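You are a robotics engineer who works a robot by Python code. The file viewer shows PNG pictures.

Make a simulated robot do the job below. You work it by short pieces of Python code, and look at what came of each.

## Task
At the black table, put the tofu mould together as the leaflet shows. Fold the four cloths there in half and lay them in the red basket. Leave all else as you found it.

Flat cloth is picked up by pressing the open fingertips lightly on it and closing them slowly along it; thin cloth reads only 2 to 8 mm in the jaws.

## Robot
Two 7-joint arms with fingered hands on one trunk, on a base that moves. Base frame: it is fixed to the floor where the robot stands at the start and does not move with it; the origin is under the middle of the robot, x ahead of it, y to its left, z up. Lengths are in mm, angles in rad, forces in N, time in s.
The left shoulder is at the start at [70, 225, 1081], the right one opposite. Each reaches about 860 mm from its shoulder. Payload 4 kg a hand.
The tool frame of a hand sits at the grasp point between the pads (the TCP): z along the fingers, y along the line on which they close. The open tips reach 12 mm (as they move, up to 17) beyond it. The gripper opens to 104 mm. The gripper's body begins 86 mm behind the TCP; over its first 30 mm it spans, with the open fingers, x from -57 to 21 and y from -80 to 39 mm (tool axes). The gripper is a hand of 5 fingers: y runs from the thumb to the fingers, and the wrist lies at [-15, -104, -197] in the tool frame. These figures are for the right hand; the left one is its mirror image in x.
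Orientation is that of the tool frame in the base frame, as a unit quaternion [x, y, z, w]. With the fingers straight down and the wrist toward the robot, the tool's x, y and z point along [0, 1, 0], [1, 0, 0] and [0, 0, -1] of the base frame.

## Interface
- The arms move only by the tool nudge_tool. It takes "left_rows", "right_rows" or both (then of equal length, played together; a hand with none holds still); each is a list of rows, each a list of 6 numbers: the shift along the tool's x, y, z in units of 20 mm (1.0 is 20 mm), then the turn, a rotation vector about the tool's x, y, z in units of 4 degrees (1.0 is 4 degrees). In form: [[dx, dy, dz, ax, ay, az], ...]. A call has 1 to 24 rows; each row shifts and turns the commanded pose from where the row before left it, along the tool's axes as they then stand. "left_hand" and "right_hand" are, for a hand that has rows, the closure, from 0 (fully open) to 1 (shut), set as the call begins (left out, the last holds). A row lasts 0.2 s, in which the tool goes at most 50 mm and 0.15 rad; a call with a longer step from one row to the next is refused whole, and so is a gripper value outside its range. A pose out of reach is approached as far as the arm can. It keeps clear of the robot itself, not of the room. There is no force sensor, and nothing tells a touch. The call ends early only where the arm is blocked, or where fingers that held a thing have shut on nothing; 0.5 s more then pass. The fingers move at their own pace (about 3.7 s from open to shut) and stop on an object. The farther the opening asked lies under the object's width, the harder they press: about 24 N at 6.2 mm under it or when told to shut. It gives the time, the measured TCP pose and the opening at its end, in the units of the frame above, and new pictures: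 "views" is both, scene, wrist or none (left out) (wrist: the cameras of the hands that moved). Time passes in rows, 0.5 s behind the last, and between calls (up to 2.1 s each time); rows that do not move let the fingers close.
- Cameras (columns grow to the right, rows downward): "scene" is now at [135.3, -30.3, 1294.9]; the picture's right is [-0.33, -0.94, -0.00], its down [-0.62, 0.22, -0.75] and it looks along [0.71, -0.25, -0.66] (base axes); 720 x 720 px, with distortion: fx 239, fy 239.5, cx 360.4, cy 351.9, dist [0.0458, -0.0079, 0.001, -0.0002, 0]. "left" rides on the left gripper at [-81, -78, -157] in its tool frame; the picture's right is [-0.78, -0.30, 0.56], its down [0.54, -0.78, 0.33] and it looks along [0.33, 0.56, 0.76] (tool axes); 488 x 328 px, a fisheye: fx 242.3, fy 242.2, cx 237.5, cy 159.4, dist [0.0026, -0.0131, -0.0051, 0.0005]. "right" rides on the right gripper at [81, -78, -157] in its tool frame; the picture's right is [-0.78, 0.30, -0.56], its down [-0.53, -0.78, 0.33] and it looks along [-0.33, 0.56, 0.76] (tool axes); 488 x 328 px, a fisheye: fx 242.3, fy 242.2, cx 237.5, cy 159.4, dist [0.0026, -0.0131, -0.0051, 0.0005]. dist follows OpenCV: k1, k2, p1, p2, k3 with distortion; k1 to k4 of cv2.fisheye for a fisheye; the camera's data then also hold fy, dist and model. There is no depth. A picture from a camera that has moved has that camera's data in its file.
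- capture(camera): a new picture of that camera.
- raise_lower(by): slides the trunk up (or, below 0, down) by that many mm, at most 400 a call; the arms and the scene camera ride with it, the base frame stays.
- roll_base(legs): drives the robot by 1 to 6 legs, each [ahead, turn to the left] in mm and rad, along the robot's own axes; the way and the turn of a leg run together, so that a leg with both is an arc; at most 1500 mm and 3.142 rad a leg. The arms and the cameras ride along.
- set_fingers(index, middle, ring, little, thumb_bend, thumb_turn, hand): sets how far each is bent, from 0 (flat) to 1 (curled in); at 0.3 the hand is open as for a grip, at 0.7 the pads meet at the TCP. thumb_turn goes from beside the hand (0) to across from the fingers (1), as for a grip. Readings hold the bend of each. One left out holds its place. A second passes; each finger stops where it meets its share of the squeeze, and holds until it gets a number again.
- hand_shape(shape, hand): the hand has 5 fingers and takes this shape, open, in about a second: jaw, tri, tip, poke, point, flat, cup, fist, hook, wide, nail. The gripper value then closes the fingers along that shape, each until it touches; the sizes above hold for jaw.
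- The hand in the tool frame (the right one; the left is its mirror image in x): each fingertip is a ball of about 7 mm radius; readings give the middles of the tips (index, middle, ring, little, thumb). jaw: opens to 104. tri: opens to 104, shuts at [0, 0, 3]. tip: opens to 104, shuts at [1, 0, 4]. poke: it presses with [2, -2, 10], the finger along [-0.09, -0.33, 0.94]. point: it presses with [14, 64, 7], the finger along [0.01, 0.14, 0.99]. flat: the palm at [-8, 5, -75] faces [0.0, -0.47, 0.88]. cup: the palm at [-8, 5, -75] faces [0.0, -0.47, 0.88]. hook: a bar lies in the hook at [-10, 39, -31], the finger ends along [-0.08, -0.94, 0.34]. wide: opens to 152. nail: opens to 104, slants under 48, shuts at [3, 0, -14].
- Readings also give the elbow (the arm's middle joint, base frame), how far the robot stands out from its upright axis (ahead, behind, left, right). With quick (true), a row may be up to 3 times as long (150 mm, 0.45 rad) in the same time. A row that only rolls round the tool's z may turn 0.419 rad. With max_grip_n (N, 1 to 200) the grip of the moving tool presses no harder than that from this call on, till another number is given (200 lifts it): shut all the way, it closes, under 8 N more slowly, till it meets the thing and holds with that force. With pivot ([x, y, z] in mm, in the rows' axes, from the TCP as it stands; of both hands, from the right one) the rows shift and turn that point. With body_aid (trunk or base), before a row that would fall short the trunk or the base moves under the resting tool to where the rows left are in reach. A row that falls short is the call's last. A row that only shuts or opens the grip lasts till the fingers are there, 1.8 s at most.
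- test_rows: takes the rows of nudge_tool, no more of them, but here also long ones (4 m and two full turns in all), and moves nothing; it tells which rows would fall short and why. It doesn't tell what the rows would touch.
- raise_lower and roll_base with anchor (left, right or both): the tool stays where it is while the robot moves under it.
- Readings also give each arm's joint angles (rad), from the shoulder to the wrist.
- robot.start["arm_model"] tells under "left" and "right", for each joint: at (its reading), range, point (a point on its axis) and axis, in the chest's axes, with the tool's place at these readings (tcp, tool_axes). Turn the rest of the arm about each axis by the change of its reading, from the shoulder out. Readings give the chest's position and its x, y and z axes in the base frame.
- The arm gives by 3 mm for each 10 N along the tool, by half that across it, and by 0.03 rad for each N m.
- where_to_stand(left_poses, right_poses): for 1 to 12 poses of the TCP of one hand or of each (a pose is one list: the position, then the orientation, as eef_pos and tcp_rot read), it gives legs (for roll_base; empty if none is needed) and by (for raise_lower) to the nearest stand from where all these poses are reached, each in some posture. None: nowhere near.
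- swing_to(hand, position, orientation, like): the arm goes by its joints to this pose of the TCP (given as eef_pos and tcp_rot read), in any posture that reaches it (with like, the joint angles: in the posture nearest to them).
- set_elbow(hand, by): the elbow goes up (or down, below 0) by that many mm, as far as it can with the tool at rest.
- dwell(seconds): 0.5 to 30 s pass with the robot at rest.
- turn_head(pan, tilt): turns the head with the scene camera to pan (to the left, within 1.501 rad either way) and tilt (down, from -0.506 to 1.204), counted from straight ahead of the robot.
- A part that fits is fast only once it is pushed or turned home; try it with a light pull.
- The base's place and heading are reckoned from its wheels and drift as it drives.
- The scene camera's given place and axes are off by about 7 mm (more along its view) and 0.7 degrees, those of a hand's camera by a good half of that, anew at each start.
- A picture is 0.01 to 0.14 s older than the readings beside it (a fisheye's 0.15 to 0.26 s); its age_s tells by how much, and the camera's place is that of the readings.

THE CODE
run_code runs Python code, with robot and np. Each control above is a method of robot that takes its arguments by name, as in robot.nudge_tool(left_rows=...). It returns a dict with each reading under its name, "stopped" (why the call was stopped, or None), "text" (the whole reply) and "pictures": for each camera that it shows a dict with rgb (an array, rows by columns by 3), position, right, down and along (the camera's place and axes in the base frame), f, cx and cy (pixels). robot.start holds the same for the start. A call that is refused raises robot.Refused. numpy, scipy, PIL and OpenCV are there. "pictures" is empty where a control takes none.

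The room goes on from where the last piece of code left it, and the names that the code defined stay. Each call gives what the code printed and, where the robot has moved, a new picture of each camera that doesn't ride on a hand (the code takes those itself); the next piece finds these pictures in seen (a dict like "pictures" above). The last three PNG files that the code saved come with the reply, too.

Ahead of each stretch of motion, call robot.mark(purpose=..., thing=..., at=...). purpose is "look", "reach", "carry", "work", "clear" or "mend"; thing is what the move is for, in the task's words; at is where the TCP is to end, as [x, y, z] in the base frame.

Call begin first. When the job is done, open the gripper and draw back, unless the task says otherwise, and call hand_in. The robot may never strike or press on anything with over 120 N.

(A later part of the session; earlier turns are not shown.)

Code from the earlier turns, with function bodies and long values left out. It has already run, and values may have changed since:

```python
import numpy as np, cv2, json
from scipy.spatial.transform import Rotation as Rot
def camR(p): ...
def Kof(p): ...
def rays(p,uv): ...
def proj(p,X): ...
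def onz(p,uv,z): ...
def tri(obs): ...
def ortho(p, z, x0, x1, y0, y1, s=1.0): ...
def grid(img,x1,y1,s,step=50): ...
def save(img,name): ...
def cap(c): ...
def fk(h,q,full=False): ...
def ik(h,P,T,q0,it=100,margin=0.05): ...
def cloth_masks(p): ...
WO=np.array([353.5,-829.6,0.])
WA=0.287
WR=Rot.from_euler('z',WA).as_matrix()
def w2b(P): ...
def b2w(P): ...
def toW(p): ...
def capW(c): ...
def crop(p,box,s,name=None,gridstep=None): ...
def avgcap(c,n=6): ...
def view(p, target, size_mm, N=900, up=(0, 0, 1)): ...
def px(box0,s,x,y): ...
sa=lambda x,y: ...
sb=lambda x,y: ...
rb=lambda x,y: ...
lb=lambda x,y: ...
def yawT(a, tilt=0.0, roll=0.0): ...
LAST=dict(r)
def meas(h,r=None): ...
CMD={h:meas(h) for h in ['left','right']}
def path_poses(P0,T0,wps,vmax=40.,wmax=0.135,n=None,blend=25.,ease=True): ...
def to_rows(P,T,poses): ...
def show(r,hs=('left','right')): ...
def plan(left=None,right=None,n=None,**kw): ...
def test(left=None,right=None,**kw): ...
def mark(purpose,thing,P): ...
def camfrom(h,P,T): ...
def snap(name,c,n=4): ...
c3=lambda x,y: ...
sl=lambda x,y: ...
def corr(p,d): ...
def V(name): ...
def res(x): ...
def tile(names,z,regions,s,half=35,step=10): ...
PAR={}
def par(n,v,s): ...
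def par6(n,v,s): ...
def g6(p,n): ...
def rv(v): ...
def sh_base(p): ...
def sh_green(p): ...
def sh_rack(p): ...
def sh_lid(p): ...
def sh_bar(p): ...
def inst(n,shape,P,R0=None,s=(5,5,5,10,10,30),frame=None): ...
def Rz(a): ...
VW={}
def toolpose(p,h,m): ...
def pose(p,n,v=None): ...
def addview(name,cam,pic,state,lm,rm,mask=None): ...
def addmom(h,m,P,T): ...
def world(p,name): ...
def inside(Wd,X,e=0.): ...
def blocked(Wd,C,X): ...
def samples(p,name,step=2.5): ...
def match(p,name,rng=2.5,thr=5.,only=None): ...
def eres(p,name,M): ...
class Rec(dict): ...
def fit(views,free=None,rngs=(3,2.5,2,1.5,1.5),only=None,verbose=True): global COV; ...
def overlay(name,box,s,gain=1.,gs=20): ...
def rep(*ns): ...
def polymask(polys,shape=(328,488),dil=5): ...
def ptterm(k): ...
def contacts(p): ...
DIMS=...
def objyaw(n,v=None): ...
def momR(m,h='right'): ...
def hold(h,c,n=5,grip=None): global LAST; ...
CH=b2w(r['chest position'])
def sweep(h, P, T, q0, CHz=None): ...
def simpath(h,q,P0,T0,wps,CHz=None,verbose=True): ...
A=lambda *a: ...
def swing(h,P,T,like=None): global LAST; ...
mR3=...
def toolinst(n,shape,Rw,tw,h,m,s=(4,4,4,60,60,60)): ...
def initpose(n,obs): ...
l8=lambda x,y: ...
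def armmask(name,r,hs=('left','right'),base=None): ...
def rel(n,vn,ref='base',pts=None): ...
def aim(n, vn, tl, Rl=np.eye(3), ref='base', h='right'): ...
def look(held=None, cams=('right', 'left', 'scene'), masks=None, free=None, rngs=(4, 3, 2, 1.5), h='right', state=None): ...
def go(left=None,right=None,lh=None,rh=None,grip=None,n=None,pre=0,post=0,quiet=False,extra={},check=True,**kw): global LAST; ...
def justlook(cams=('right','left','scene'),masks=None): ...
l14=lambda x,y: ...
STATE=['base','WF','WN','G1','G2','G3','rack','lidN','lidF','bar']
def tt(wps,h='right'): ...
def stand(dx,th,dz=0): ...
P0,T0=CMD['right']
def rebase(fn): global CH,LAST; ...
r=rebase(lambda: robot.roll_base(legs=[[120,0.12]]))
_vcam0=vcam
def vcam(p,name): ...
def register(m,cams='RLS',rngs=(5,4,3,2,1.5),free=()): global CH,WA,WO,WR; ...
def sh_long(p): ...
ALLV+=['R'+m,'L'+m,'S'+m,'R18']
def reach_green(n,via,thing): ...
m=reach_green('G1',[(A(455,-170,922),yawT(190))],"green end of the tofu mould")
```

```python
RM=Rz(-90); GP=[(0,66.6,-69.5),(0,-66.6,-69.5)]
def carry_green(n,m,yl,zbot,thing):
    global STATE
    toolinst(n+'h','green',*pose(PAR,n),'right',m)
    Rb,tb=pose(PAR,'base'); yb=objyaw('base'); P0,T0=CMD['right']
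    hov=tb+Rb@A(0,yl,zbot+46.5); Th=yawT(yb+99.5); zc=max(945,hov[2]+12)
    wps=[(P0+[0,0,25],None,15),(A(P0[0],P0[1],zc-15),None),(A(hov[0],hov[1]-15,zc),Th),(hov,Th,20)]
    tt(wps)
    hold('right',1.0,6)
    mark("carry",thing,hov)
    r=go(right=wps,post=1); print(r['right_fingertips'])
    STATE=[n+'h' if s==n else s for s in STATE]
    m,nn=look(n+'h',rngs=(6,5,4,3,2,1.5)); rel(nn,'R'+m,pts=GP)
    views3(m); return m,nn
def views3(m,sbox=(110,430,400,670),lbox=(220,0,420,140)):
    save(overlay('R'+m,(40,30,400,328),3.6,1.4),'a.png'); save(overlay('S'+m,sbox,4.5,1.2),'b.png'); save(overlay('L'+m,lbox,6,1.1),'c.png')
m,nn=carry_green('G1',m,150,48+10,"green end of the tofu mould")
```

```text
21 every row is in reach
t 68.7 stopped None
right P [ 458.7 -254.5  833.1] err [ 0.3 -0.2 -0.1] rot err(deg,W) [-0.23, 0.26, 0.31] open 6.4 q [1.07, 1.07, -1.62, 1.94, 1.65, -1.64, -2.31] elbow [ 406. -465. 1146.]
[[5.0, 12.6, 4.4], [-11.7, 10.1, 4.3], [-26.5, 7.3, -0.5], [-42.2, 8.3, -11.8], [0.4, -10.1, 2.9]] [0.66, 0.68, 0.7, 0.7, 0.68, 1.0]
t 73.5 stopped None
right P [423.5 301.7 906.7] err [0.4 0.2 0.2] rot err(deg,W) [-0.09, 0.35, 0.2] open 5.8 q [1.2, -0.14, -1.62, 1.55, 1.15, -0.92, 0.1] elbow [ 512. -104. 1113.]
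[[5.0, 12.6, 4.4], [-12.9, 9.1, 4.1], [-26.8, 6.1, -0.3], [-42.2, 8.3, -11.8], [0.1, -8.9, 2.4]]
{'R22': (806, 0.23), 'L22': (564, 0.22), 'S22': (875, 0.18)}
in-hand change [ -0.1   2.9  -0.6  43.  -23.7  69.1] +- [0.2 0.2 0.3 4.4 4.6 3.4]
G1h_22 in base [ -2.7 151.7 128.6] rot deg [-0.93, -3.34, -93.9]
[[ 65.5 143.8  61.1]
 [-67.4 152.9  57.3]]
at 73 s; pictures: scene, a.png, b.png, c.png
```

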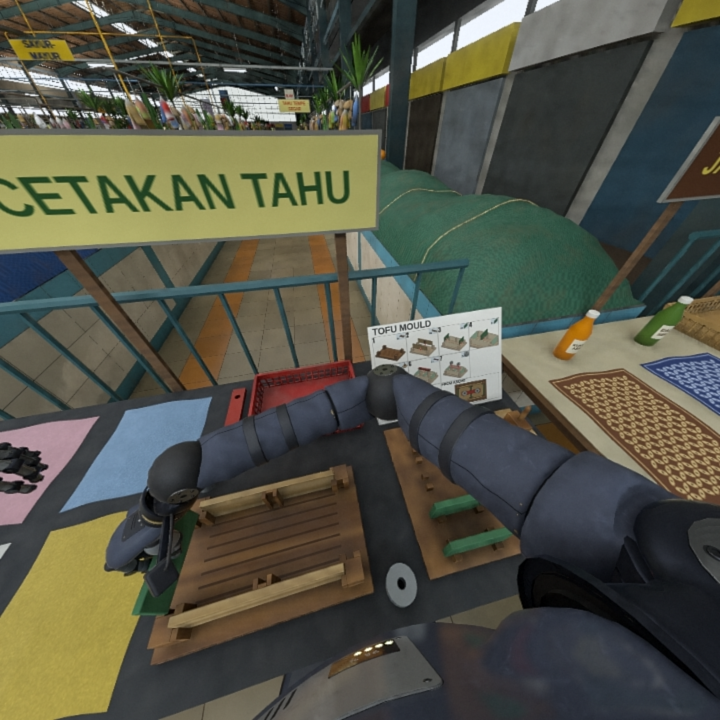

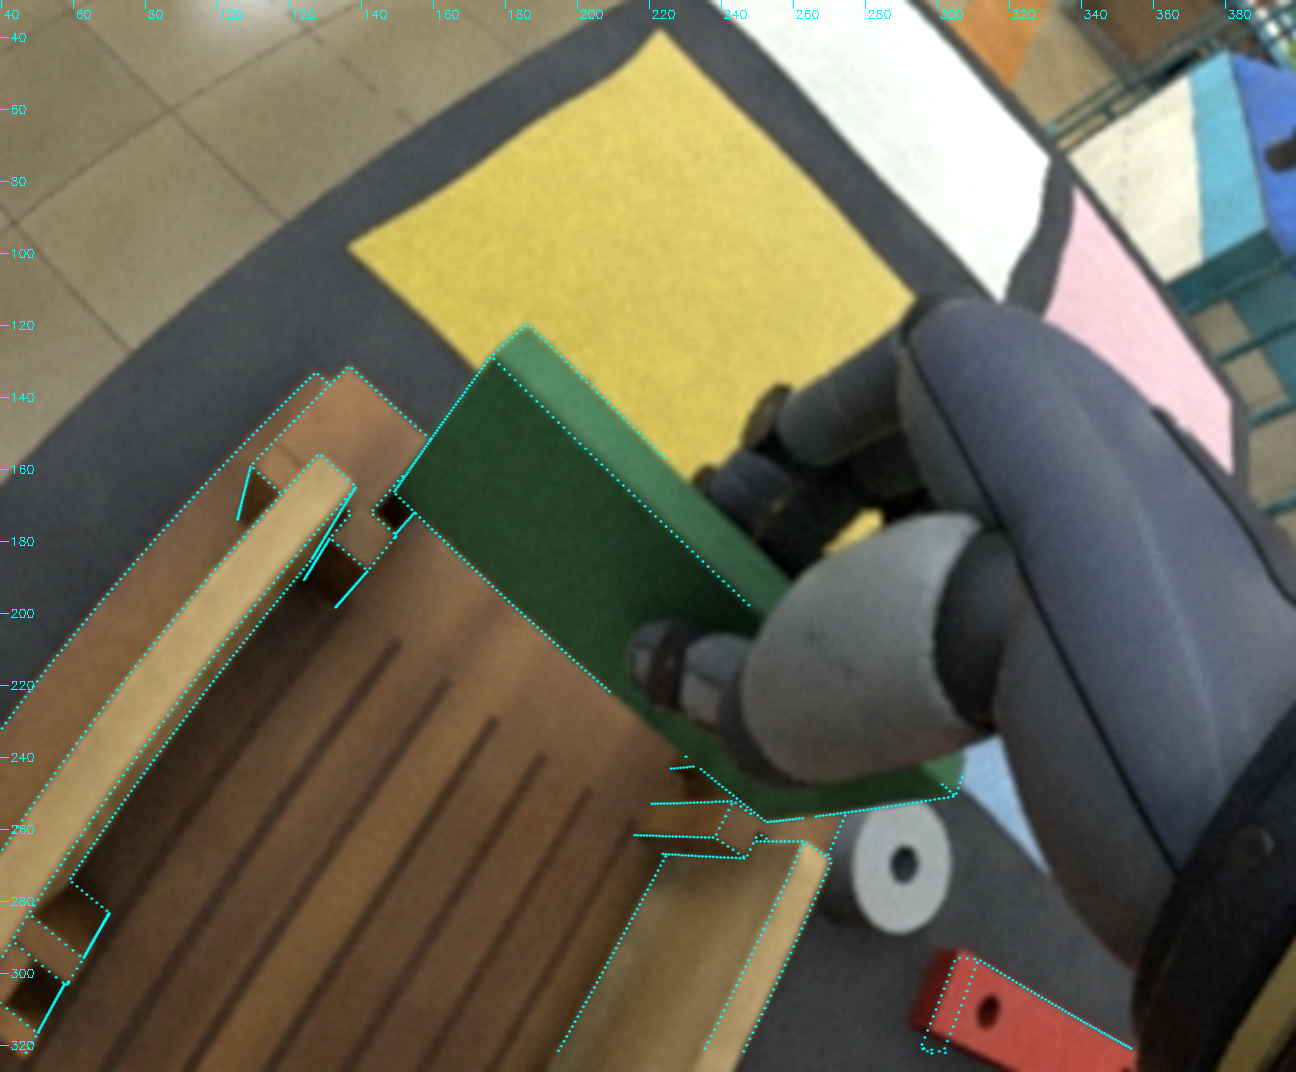

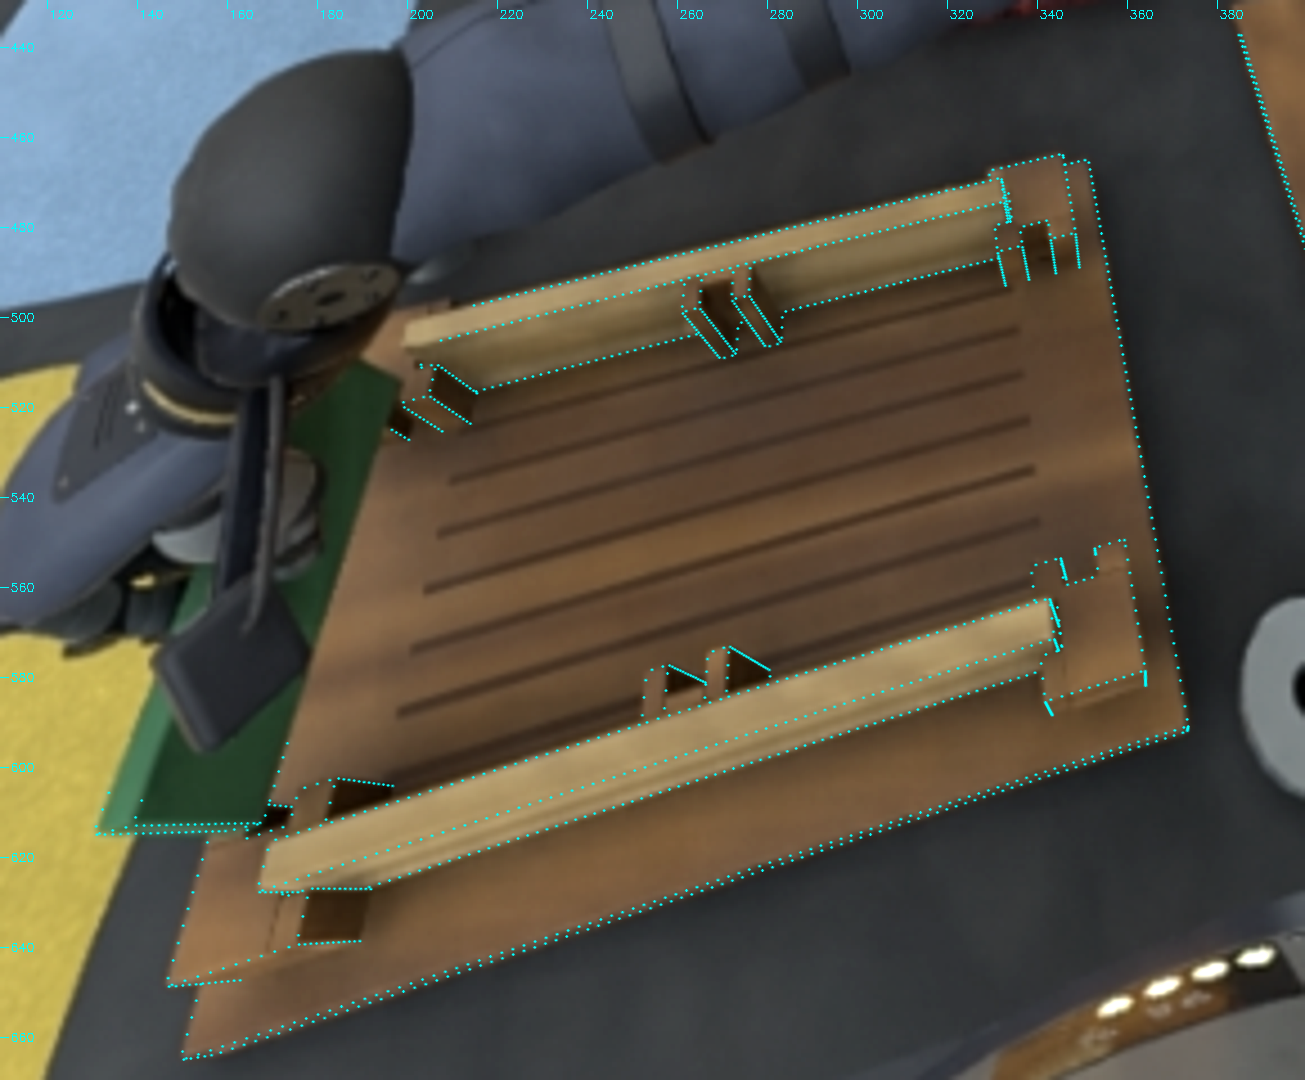

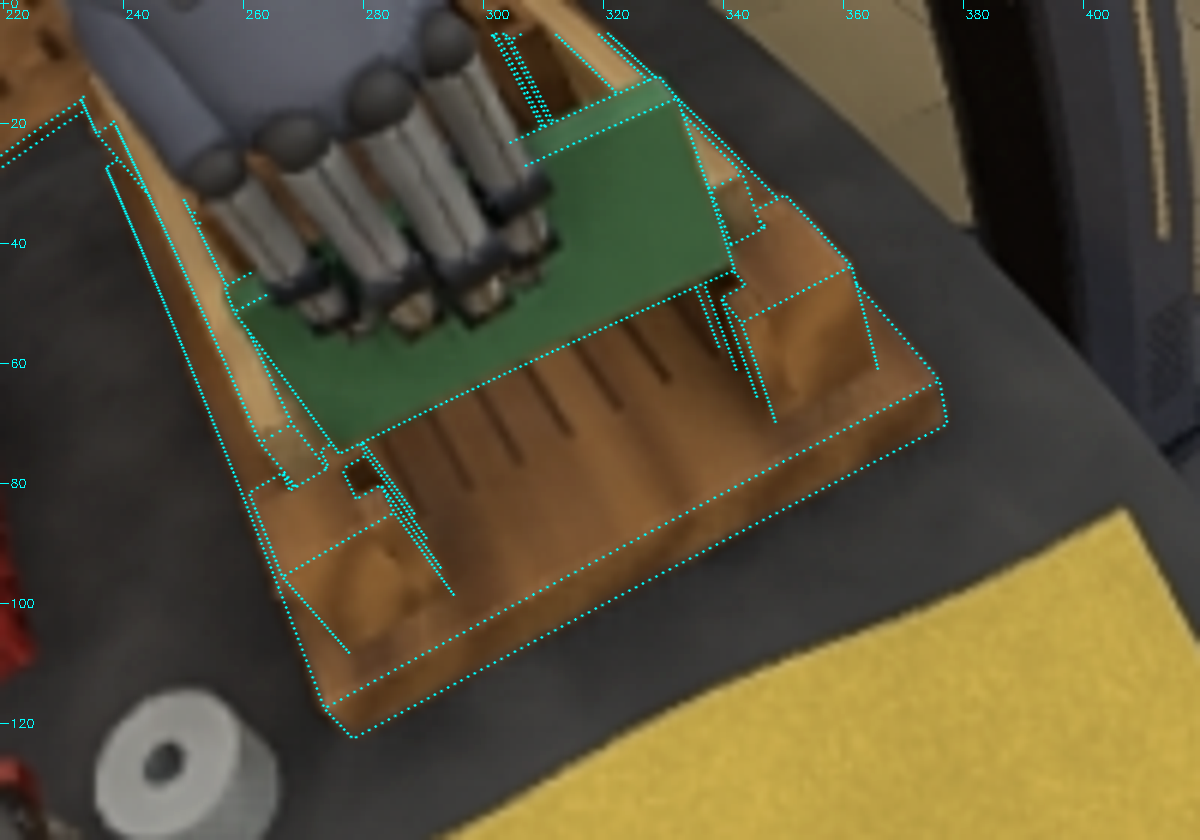

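```python
def relpts(n,vn,pts,ref='base'):
    R,t=pose(PAR,n,VW[vn]); Rb,tb=pose(PAR,ref,VW[vn]); return (np.array(pts,float)@R.T+t-tb)@Rb
def insert_green(held,m,nn,yl,ztop,thing,Rl=RM):
    P,T=aim(nn,'R'+m,(0,yl,ztop+69.5+3.5),Rl); mark("carry",thing,P)
    go(right=[(P,T,10)],wmax=.05,n=2,post=1)
    m,nn=look(held); E=relpts(nn,'R'+m,GP); print(E)
    if np.abs(E[:,1]-yl).max()>3 or abs(E[:,0].mean())>3: return m,nn,False
    P1,T1=aim(nn,'R'+m,(0,yl,ztop+69.5+2),Rl); P2,T2=aim(nn,'R'+m,(0,yl,ztop+69.5-8),Rl); mark("carry",thing,P2)
    go(right=[(P1,T1,3.0),(P2,T2,3.5)],ease=False,blend=0,post=1)
    m,nn=look(held); E=relpts(nn,'R'+m,GP); print(E)
    if E[:,2].max()>ztop-4: return m,nn,False
    P2,T2=aim(nn,'R'+m,(0,yl,69.5-0.7),Rl); mark("carry",thing,P2)
    go(right=[(P2,T2,12)],post=1)
    m,nn=look(held); E=relpts(nn,'R'+m,GP); print(E)
    return m,nn,E[:,2].max()<2
m,nn,ok=insert_green('G1h',m,nn,150,48.3,"green end of the tofu mould"); print(ok); views3(m)
```

```text
t 74.5 stopped None
right P [425.3 301.7 899.3] err [0.  0.6 0.2] rot err(deg,W) [-0.2, -0.06, -0.42] open 6.1 q [1.19, -0.11, -1.63, 1.53, 1.22, -0.85, -0.02] elbow [ 513. -113. 1107.]
{'R23': (894, 0.28), 'L23': (545, 0.25), 'S23': (860, 0.19)}
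in-hand change [ 0.  -0.2 -0.2 -1.9  4.1 -2.7] +- [0.2 0.2 0.3 4.3 4.2 3.2]
[[ 66.5 149.9  52.2]
 [-66.7 150.9  51.9]]
t 75.6 stopped None
right P [425.6 301.4 895. ] err [0.1 0.6 7.6] rot err(deg,W) [0.27, -0.03, 0.11] open 6.4 q [1.18, -0.11, -1.63, 1.51, 1.24, -0.84, -0.07] elbow [ 512. -113. 1104.]
{'R24': (846, 0.29), 'L24': (546, 0.24), 'S24': (847, 0.17)}
in-hand change [  0.1  -0.5  -0.5   3.7  -5.  -85.8] +- [0.2 0.2 0.4 3.9 5.2 3.2]
[[ 67.1 156.   49.1]
 [-65.5 143.5  48.1]]
False
at 76 s; pictures: scene, a.png, b.png, c.png
```

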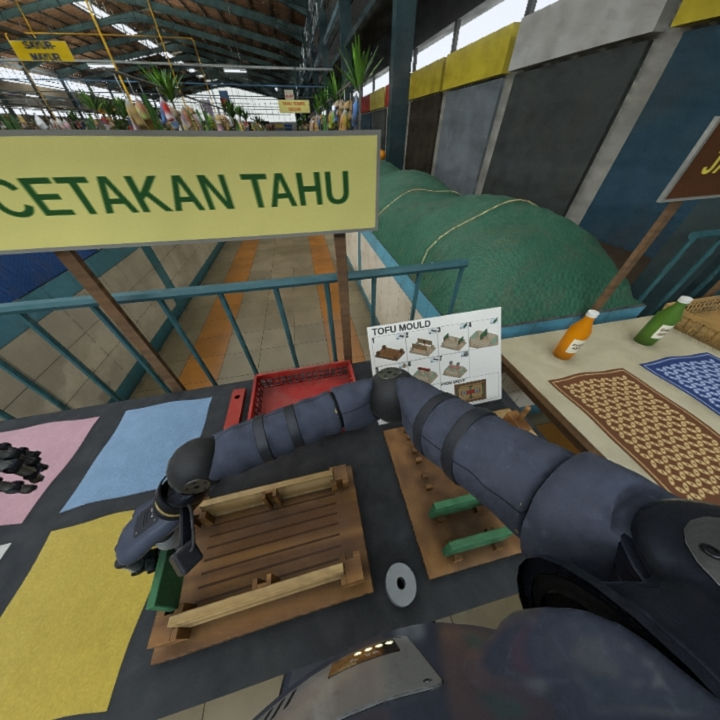

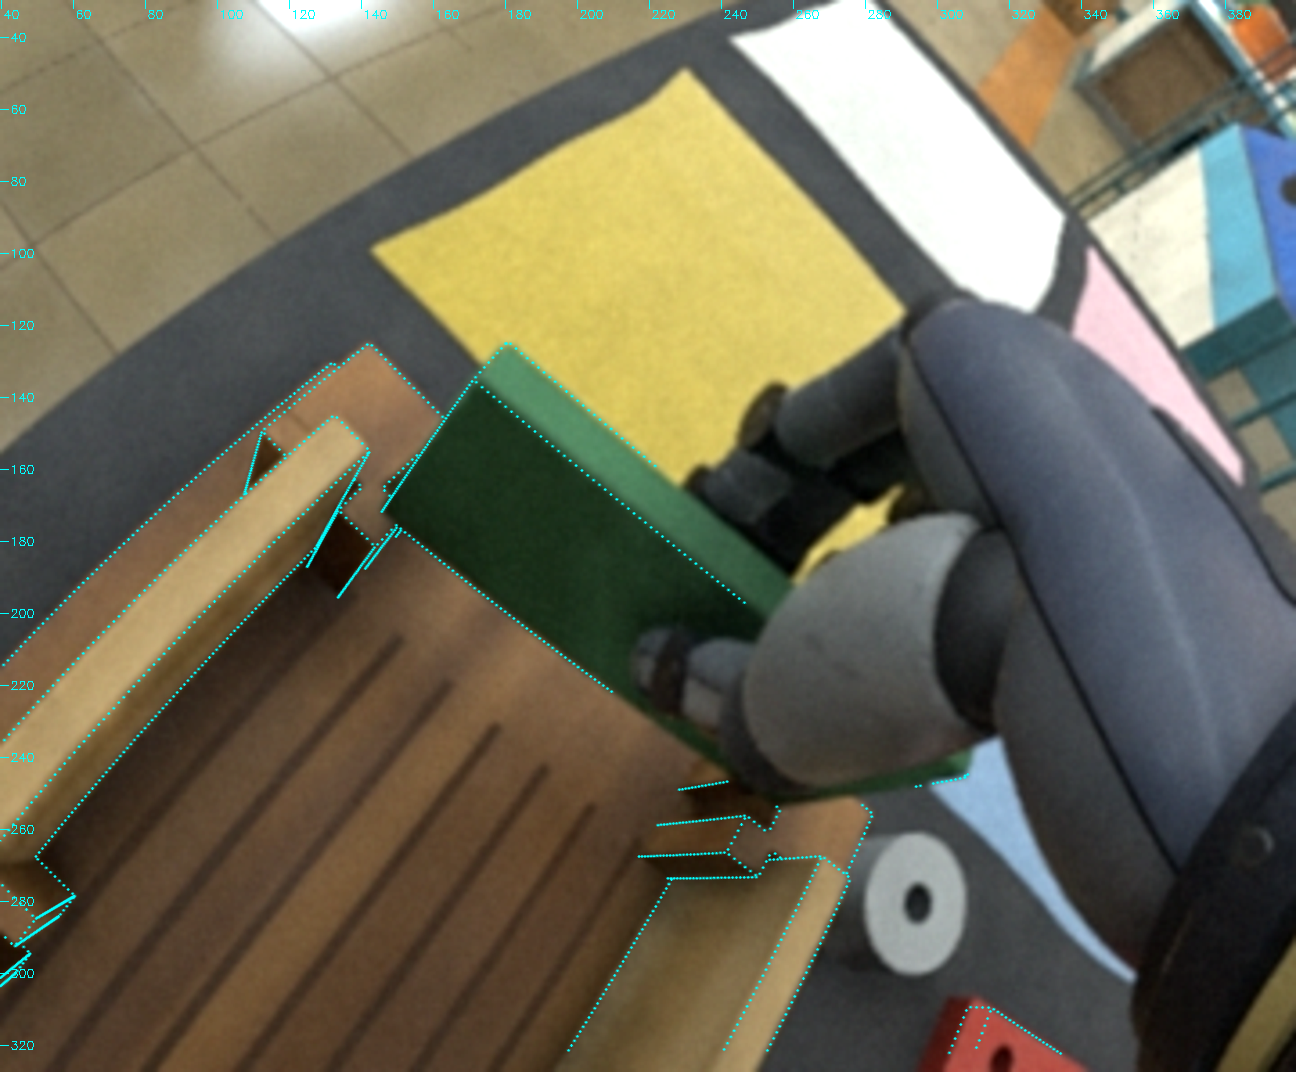

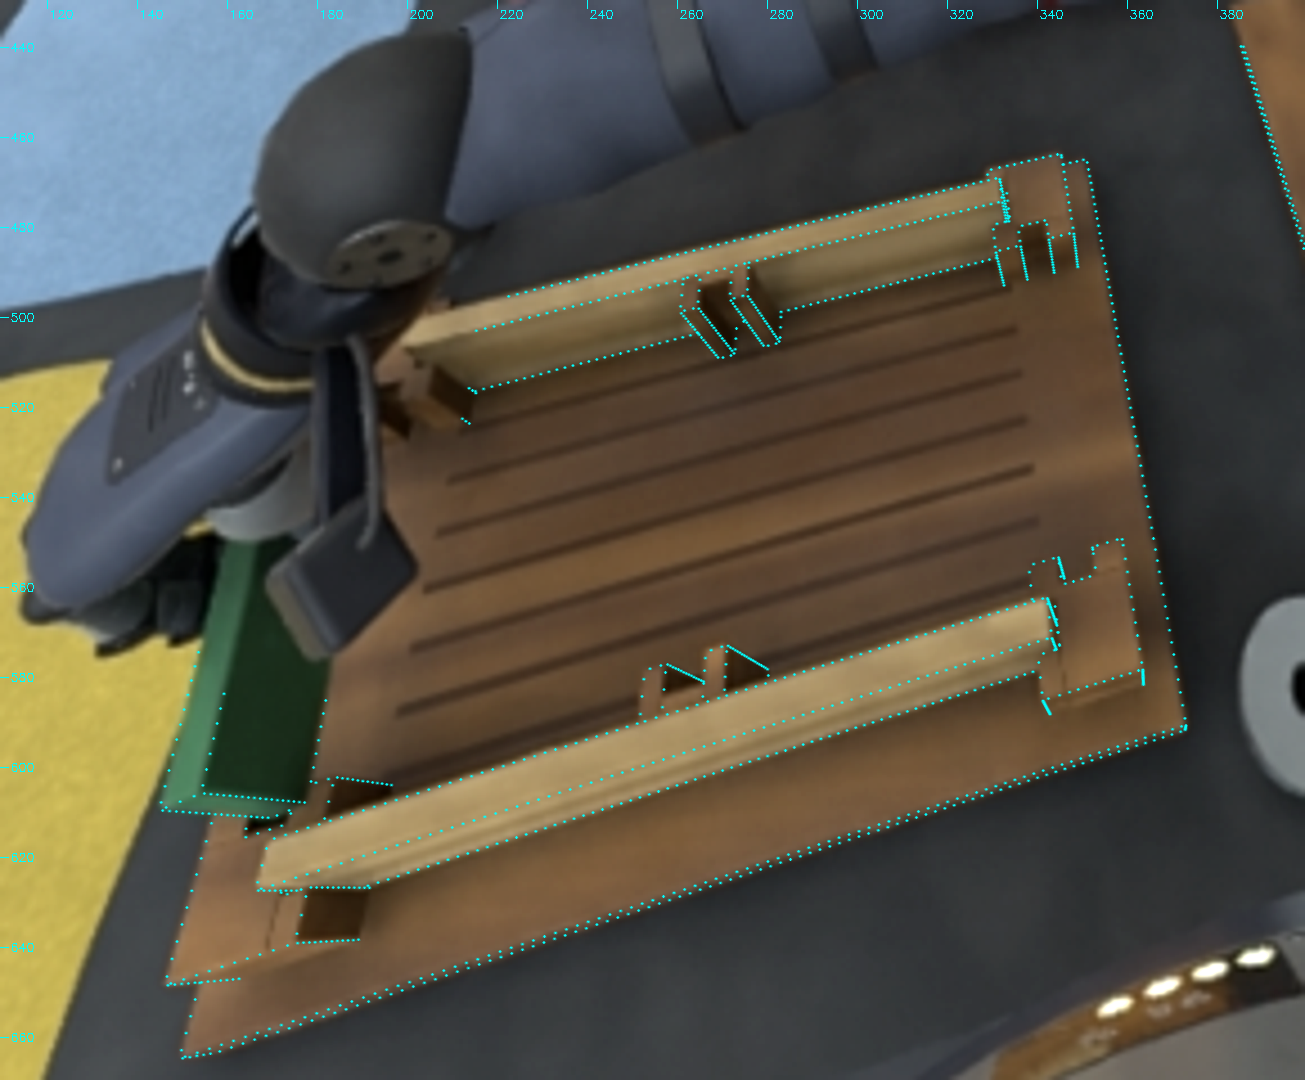

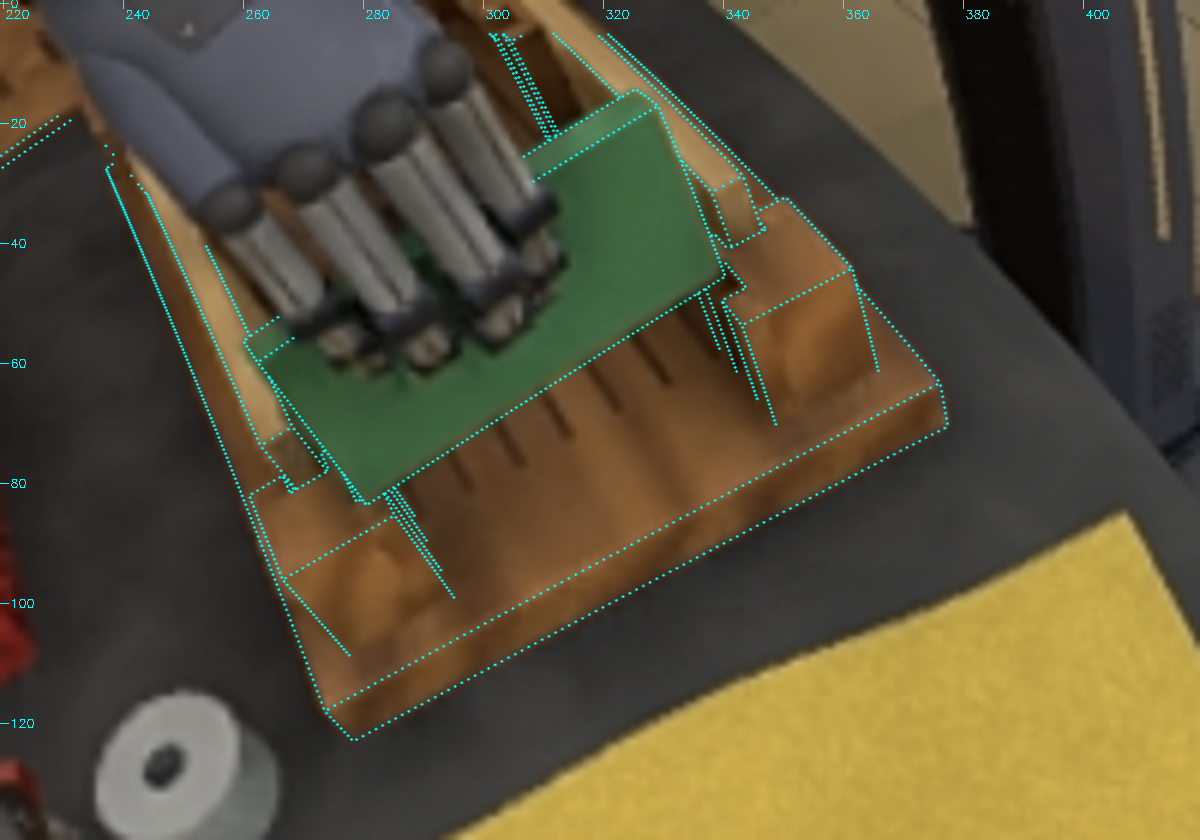

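```python
print(LAST['right_fingertips'],LAST['right_bend'])
P,T=aim(nn,'R'+m,(0,150,48.3+69.5+2.5),RM); P=P+[0,0,7.4]
P0,T0=CMD['right']
mark("mend","green end of the tofu mould",P)
r=go(right=[(P0+[0,0,10],T0,10),(P,T,10)],wmax=.05,ease=False,blend=0,post=1); print(r['right_fingertips'],r['right_bend'])
m,nn=look('G1h'); E=relpts(nn,'R'+m,GP); print(E); rel(nn,'R'+m)
```

```text
[[6.4, 11.8, 3.2], [-11.2, 9.8, 4.1], [-28.7, 8.1, 0.4], [-42.2, 8.3, -11.8], [-0.6, -9.7, 2.4]] [0.67, 0.68, 0.7, 0.7, 0.68, 1.0]
t 76.8 stopped None
right P [425.3 301.5 897.5] err [0.3 0.4 0.5] rot err(deg,W) [0.02, 0.04, -0.14] open 6.4 q [1.17, -0.1, -1.63, 1.55, 1.14, -0.86, 0.11] elbow [ 511. -114. 1103.]
[[4.9, 12.1, 2.9], [-11.2, 9.8, 4.1], [-28.7, 8.1, 0.4], [-42.2, 8.3, -11.8], [-0.6, -9.7, 2.4]] [0.67, 0.68, 0.7, 0.7, 0.67, 1.0]
{'R25': (837, 0.28), 'L25': (549, 0.23), 'S25': (850, 0.18)}
in-hand change [ -0.4  -1.1  -0.2 -21.9   1.   -2.1] +- [0.2 0.2 0.4 4.2 5.5 4.2]
[[ 66.3 149.5  50.6]
 [-66.9 149.8  51.5]]
G1h_25 in base [  0.2 148.5 120.5] rot deg [0.47, 1.05, -90.13]
at 77 s; pictures: scene
```

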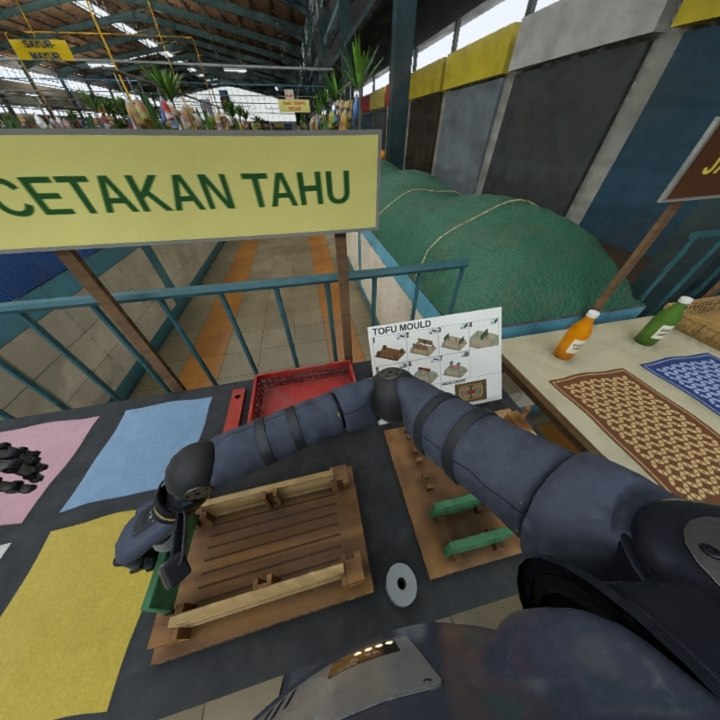

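```python
def enter_green(held,m,nn,yl,ztop,thing,Rl=RM):
    E=relpts(nn,'R'+m,GP); Rb,tb=pose(PAR,'base'); P0,T0=CMD['right']
    yaw=-(E[0,1]-E[1,1])/(E[0,0]-E[1,0]); T1=rv([0,0,yaw])@T0
    P1=P0+Rb@A(-E[:,0].mean(),yl-E[:,1].mean(),0)
    P2=P1+[0,0,ztop-5.5-E[:,2].mean()]; mark("carry",thing,P2)
    go(right=[(P1+[0,0,min(0,ztop+1-E[:,2].min())],T1,6.),(P2,T1,6.)],ease=False,blend=0,post=1)
    m,nn=look(held); E=relpts(nn,'R'+m,GP); print(E)
    if E[:,2].max()>ztop-2.5: return m,nn,False
    P2,T2=aim(nn,'R'+m,(0,yl,69.5-0.7),Rl); mark("carry",thing,P2)
    go(right=[(P2,T2,12)],post=1)
    m,nn=look(held); E=relpts(nn,'R'+m,GP); print(E)
    return m,nn,E[:,2].max()<2
m,nn,ok=enter_green('G1h',m,nn,150,48.3,"green end of the tofu mould"); print(ok); views3(m)
```

```text
t 77.5 stopped None
right P [425.5 301.6 889.6] err [0.3 0.1 0.9] rot err(deg,W) [0.02, 0.04, -0.15] open 6.4 q [1.14, -0.1, -1.62, 1.54, 1.12, -0.87, 0.08] elbow [ 507. -115. 1093.]
{'R26': (831, 0.29), 'L26': (540, 0.24), 'S26': (839, 0.18)}
in-hand change [ 0.1 -0.7 -0.1 -5.8 -1.  21.9] +- [0.2 0.3 0.4 4.5 5.4 4.1]
[[ 67.  148.7  42.7]
 [-66.2 151.7  43.6]]
t 78.8 stopped None
right P [424.6 302.7 847.4] err [0.  0.4 2.6] rot err(deg,W) [0.28, -0.13, -0.13] open 6.4 q [1.03, -0.12, -1.62, 1.45, 1.08, -0.86, -0.02] elbow [ 489. -112. 1063.]
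{'R27': (795, 0.35), 'L27': (523, 0.18), 'S27': (752, 0.19)}
in-hand change [ 0.   0.9  0.6 26.6  7.4 -1.4] +- [ 0.2  0.2  0.3 10.8  6.1  3.5]
[[ 66.2 148.6   1.6]
 [-67.  148.5   1.5]]
True
at 79 s; pictures: scene, a.png, b.png, c.png
```

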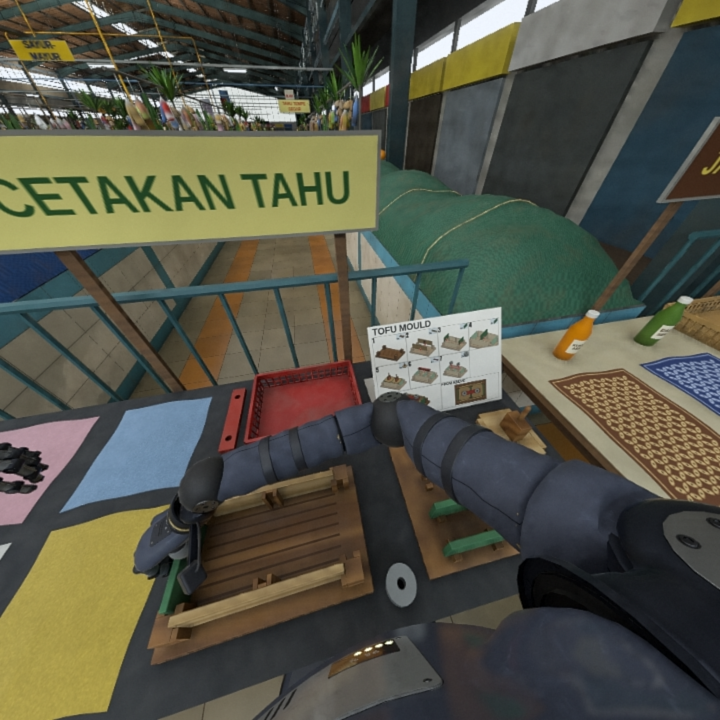

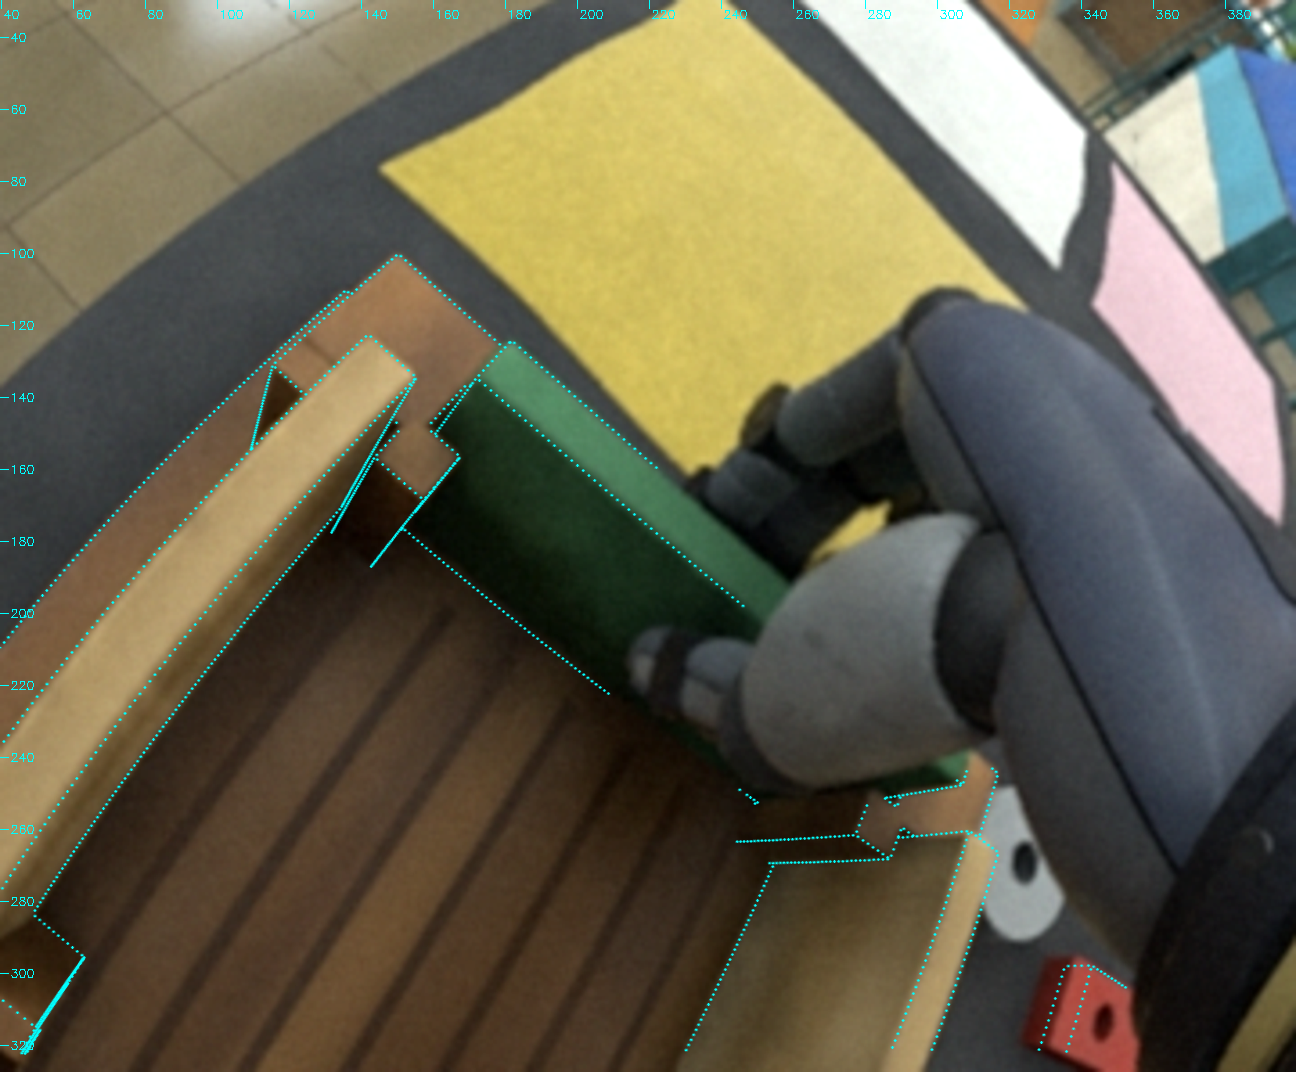

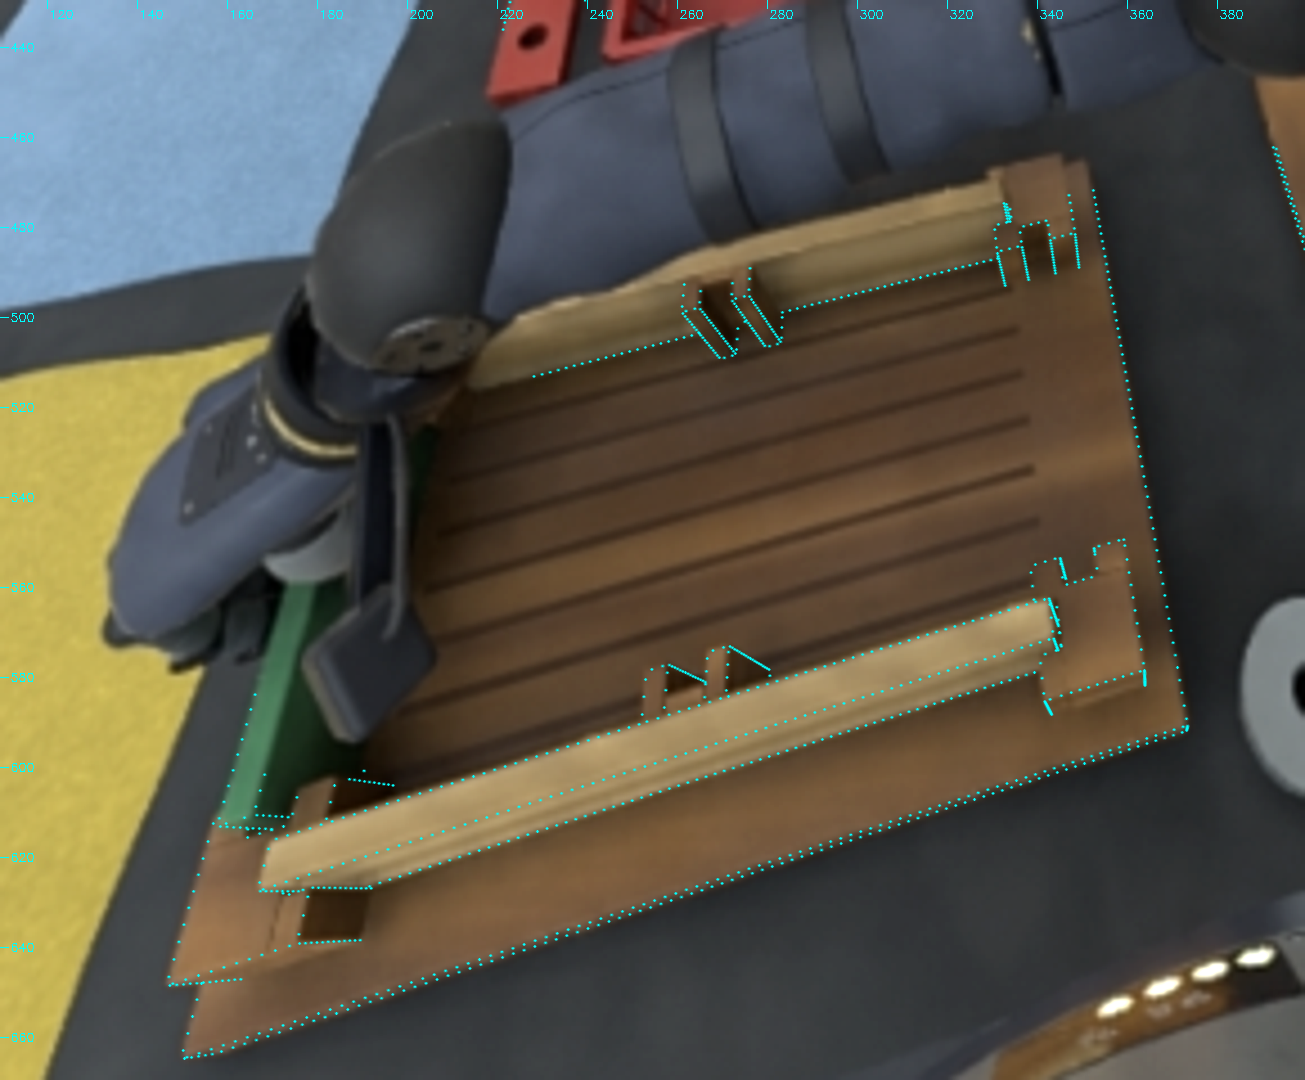

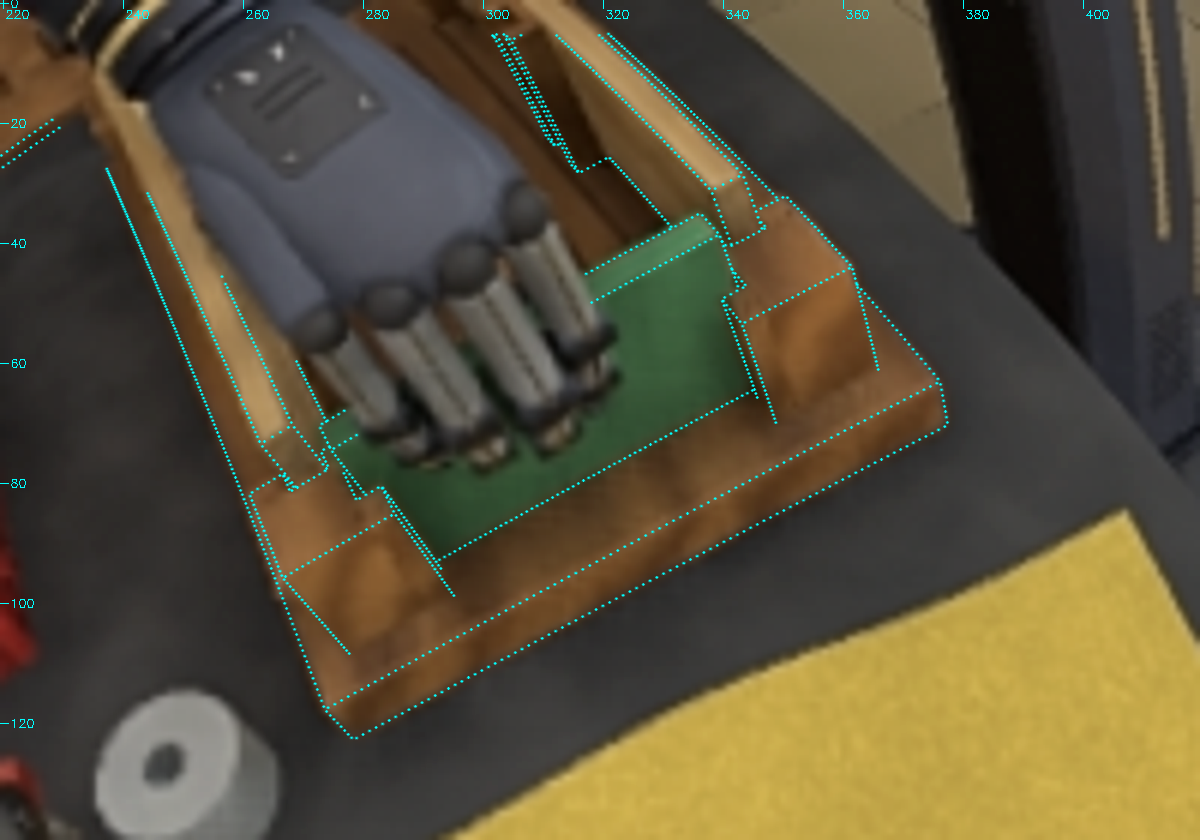

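```python
def release(thing,dz=65,c=0.66,h='right'):
    P0,T0=CMD[h]; mark("clear",thing,P0+[0,0,dz])
    return go(**{h:[(P0+[0,0,25],T0,15),(P0+[0,0,dz],T0)],h[0]+'h':c},pre=3)
inst('EL','green',(0,150,70),RM,(1.5,1.5,1,10,10,10),'base')
STATE=['base','WF','WN','EL','G2','G3','rack','lidN','lidF','bar']
release("green end of the tofu mould")
m=reach_green('G2',[(A(398,-200,920),yawT(186))],"second green end of the tofu mould")
fit(['L'+m,'S'+m],free=['EL'],rngs=(2,1.5)); rel('EL','R'+m,pts=GP)
```

```text
t 81.7 stopped None
right P [424.4 302.1 910.5] err [-0.1 -0.2  0.7] rot err(deg,W) [-0.07, -0.11, -0.13] open 35.1 q [1.12, -0.12, -1.54, 1.55, 1.12, -0.98, 0.04] elbow [ 504. -110. 1091.]
t 85.8 stopped None
right P [ 394.  -253.8  833.6] err [0.6 0.4 0.4] rot err(deg,W) [0.27, 0.39, 0.13] open 35.4 q [1.02, 1.17, -1.67, 2.15, 1.59, -1.56, -2.2] elbow [ 379. -484. 1152.]
{'R28': (573, 0.26), 'L28': (752, 0.2), 'S28': (974, 0.17)}
board in tool [ -0.    0.9 -22.5] n [ 0.2 -0.5  0.1 -0.1  0.1 -0.5]
{'L28': (752, 0.2), 'S28': (974, 0.17)}
EL in base [  0.  149.9  69.9] rot deg [-0.06, -0.08, -90.09]
[[ 66.7 149.7   0.4]
 [-66.5 150.    0.4]]
at 86 s; pictures: scene, a.png
```

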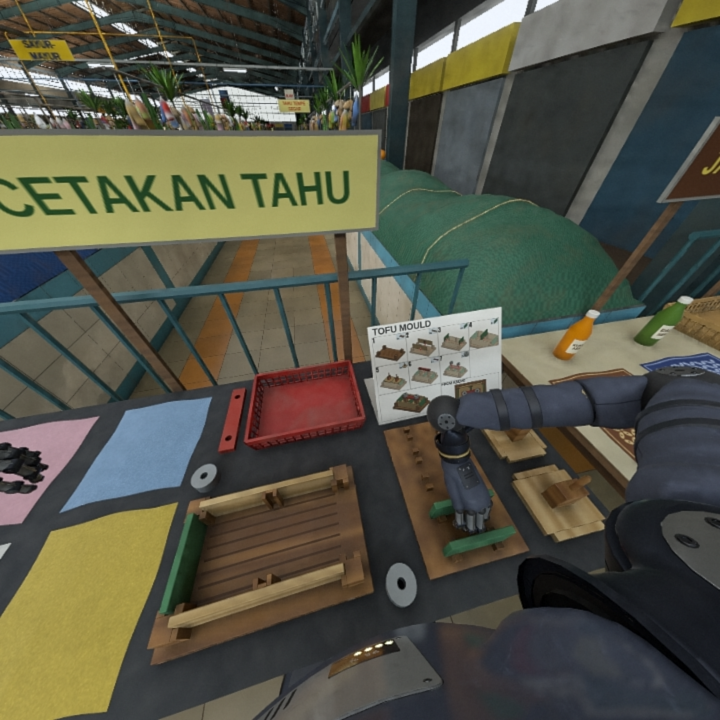

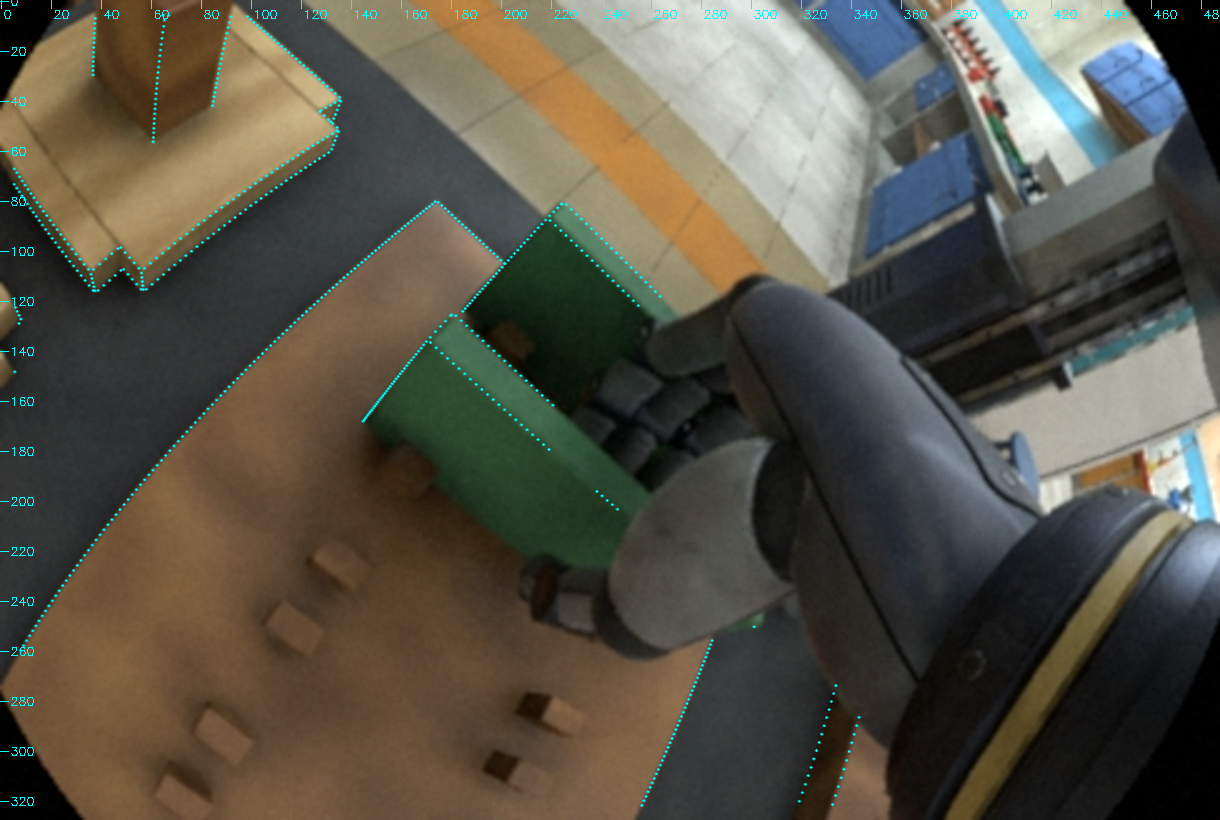

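```python
m,nn=carry_green('G2',m,-150,48+9,"second green end of the tofu mould")
```

```text
19 every row is in reach
t 88.5 stopped None
right P [ 393.4 -253.8  834. ] err [-0.   0.3  0.8] rot err(deg,W) [0.11, 0.4, 0.23] open 0.0 q [1.02, 1.17, -1.67, 2.15, 1.59, -1.56, -2.2] elbow [ 379. -484. 1152.]
[[8.3, 9.2, 5.6], [-10.6, 6.2, 3.4], [-28.1, 3.8, 1.5], [-43.2, 2.1, -12.5], [2.7, -12.6, 2.8]] [0.65, 0.7, 0.71, 0.71, 0.67, 1.0]
t 92.7 stopped None
right P [421.8   1.8 905.5] err [ 0.5  0.3 -0.3] rot err(deg,W) [-0.35, -0.09, 0.09] open 0.0 q [1.08, 0.83, -1.56, 2.34, 1.16, -0.92, -0.13] elbow [ 455. -408. 1118.]
[[7.1, 9.2, 6.2], [-10.6, 6.2, 3.4], [-27.2, 3.4, -0.2], [-43.2, 2.1, -12.5], [2.7, -12.7, 3.3]]
{'R29': (1118, 0.3), 'L29': (757, 0.22), 'S29': (826, 0.17)}
in-hand change [  2.4  -1.7   0.2  16.9 -33.3  27.6] +- [0.5 0.4 0.5 6.  8.2 5.1]
G2h_29 in base [  -2.8 -152.9  127.1] rot deg [0.47, -2.44, -91.96]
[[  66.  -156.7   59.8]
 [ -67.1 -152.2   55.5]]
at 93 s; pictures: scene, a.png, b.png, c.png
```

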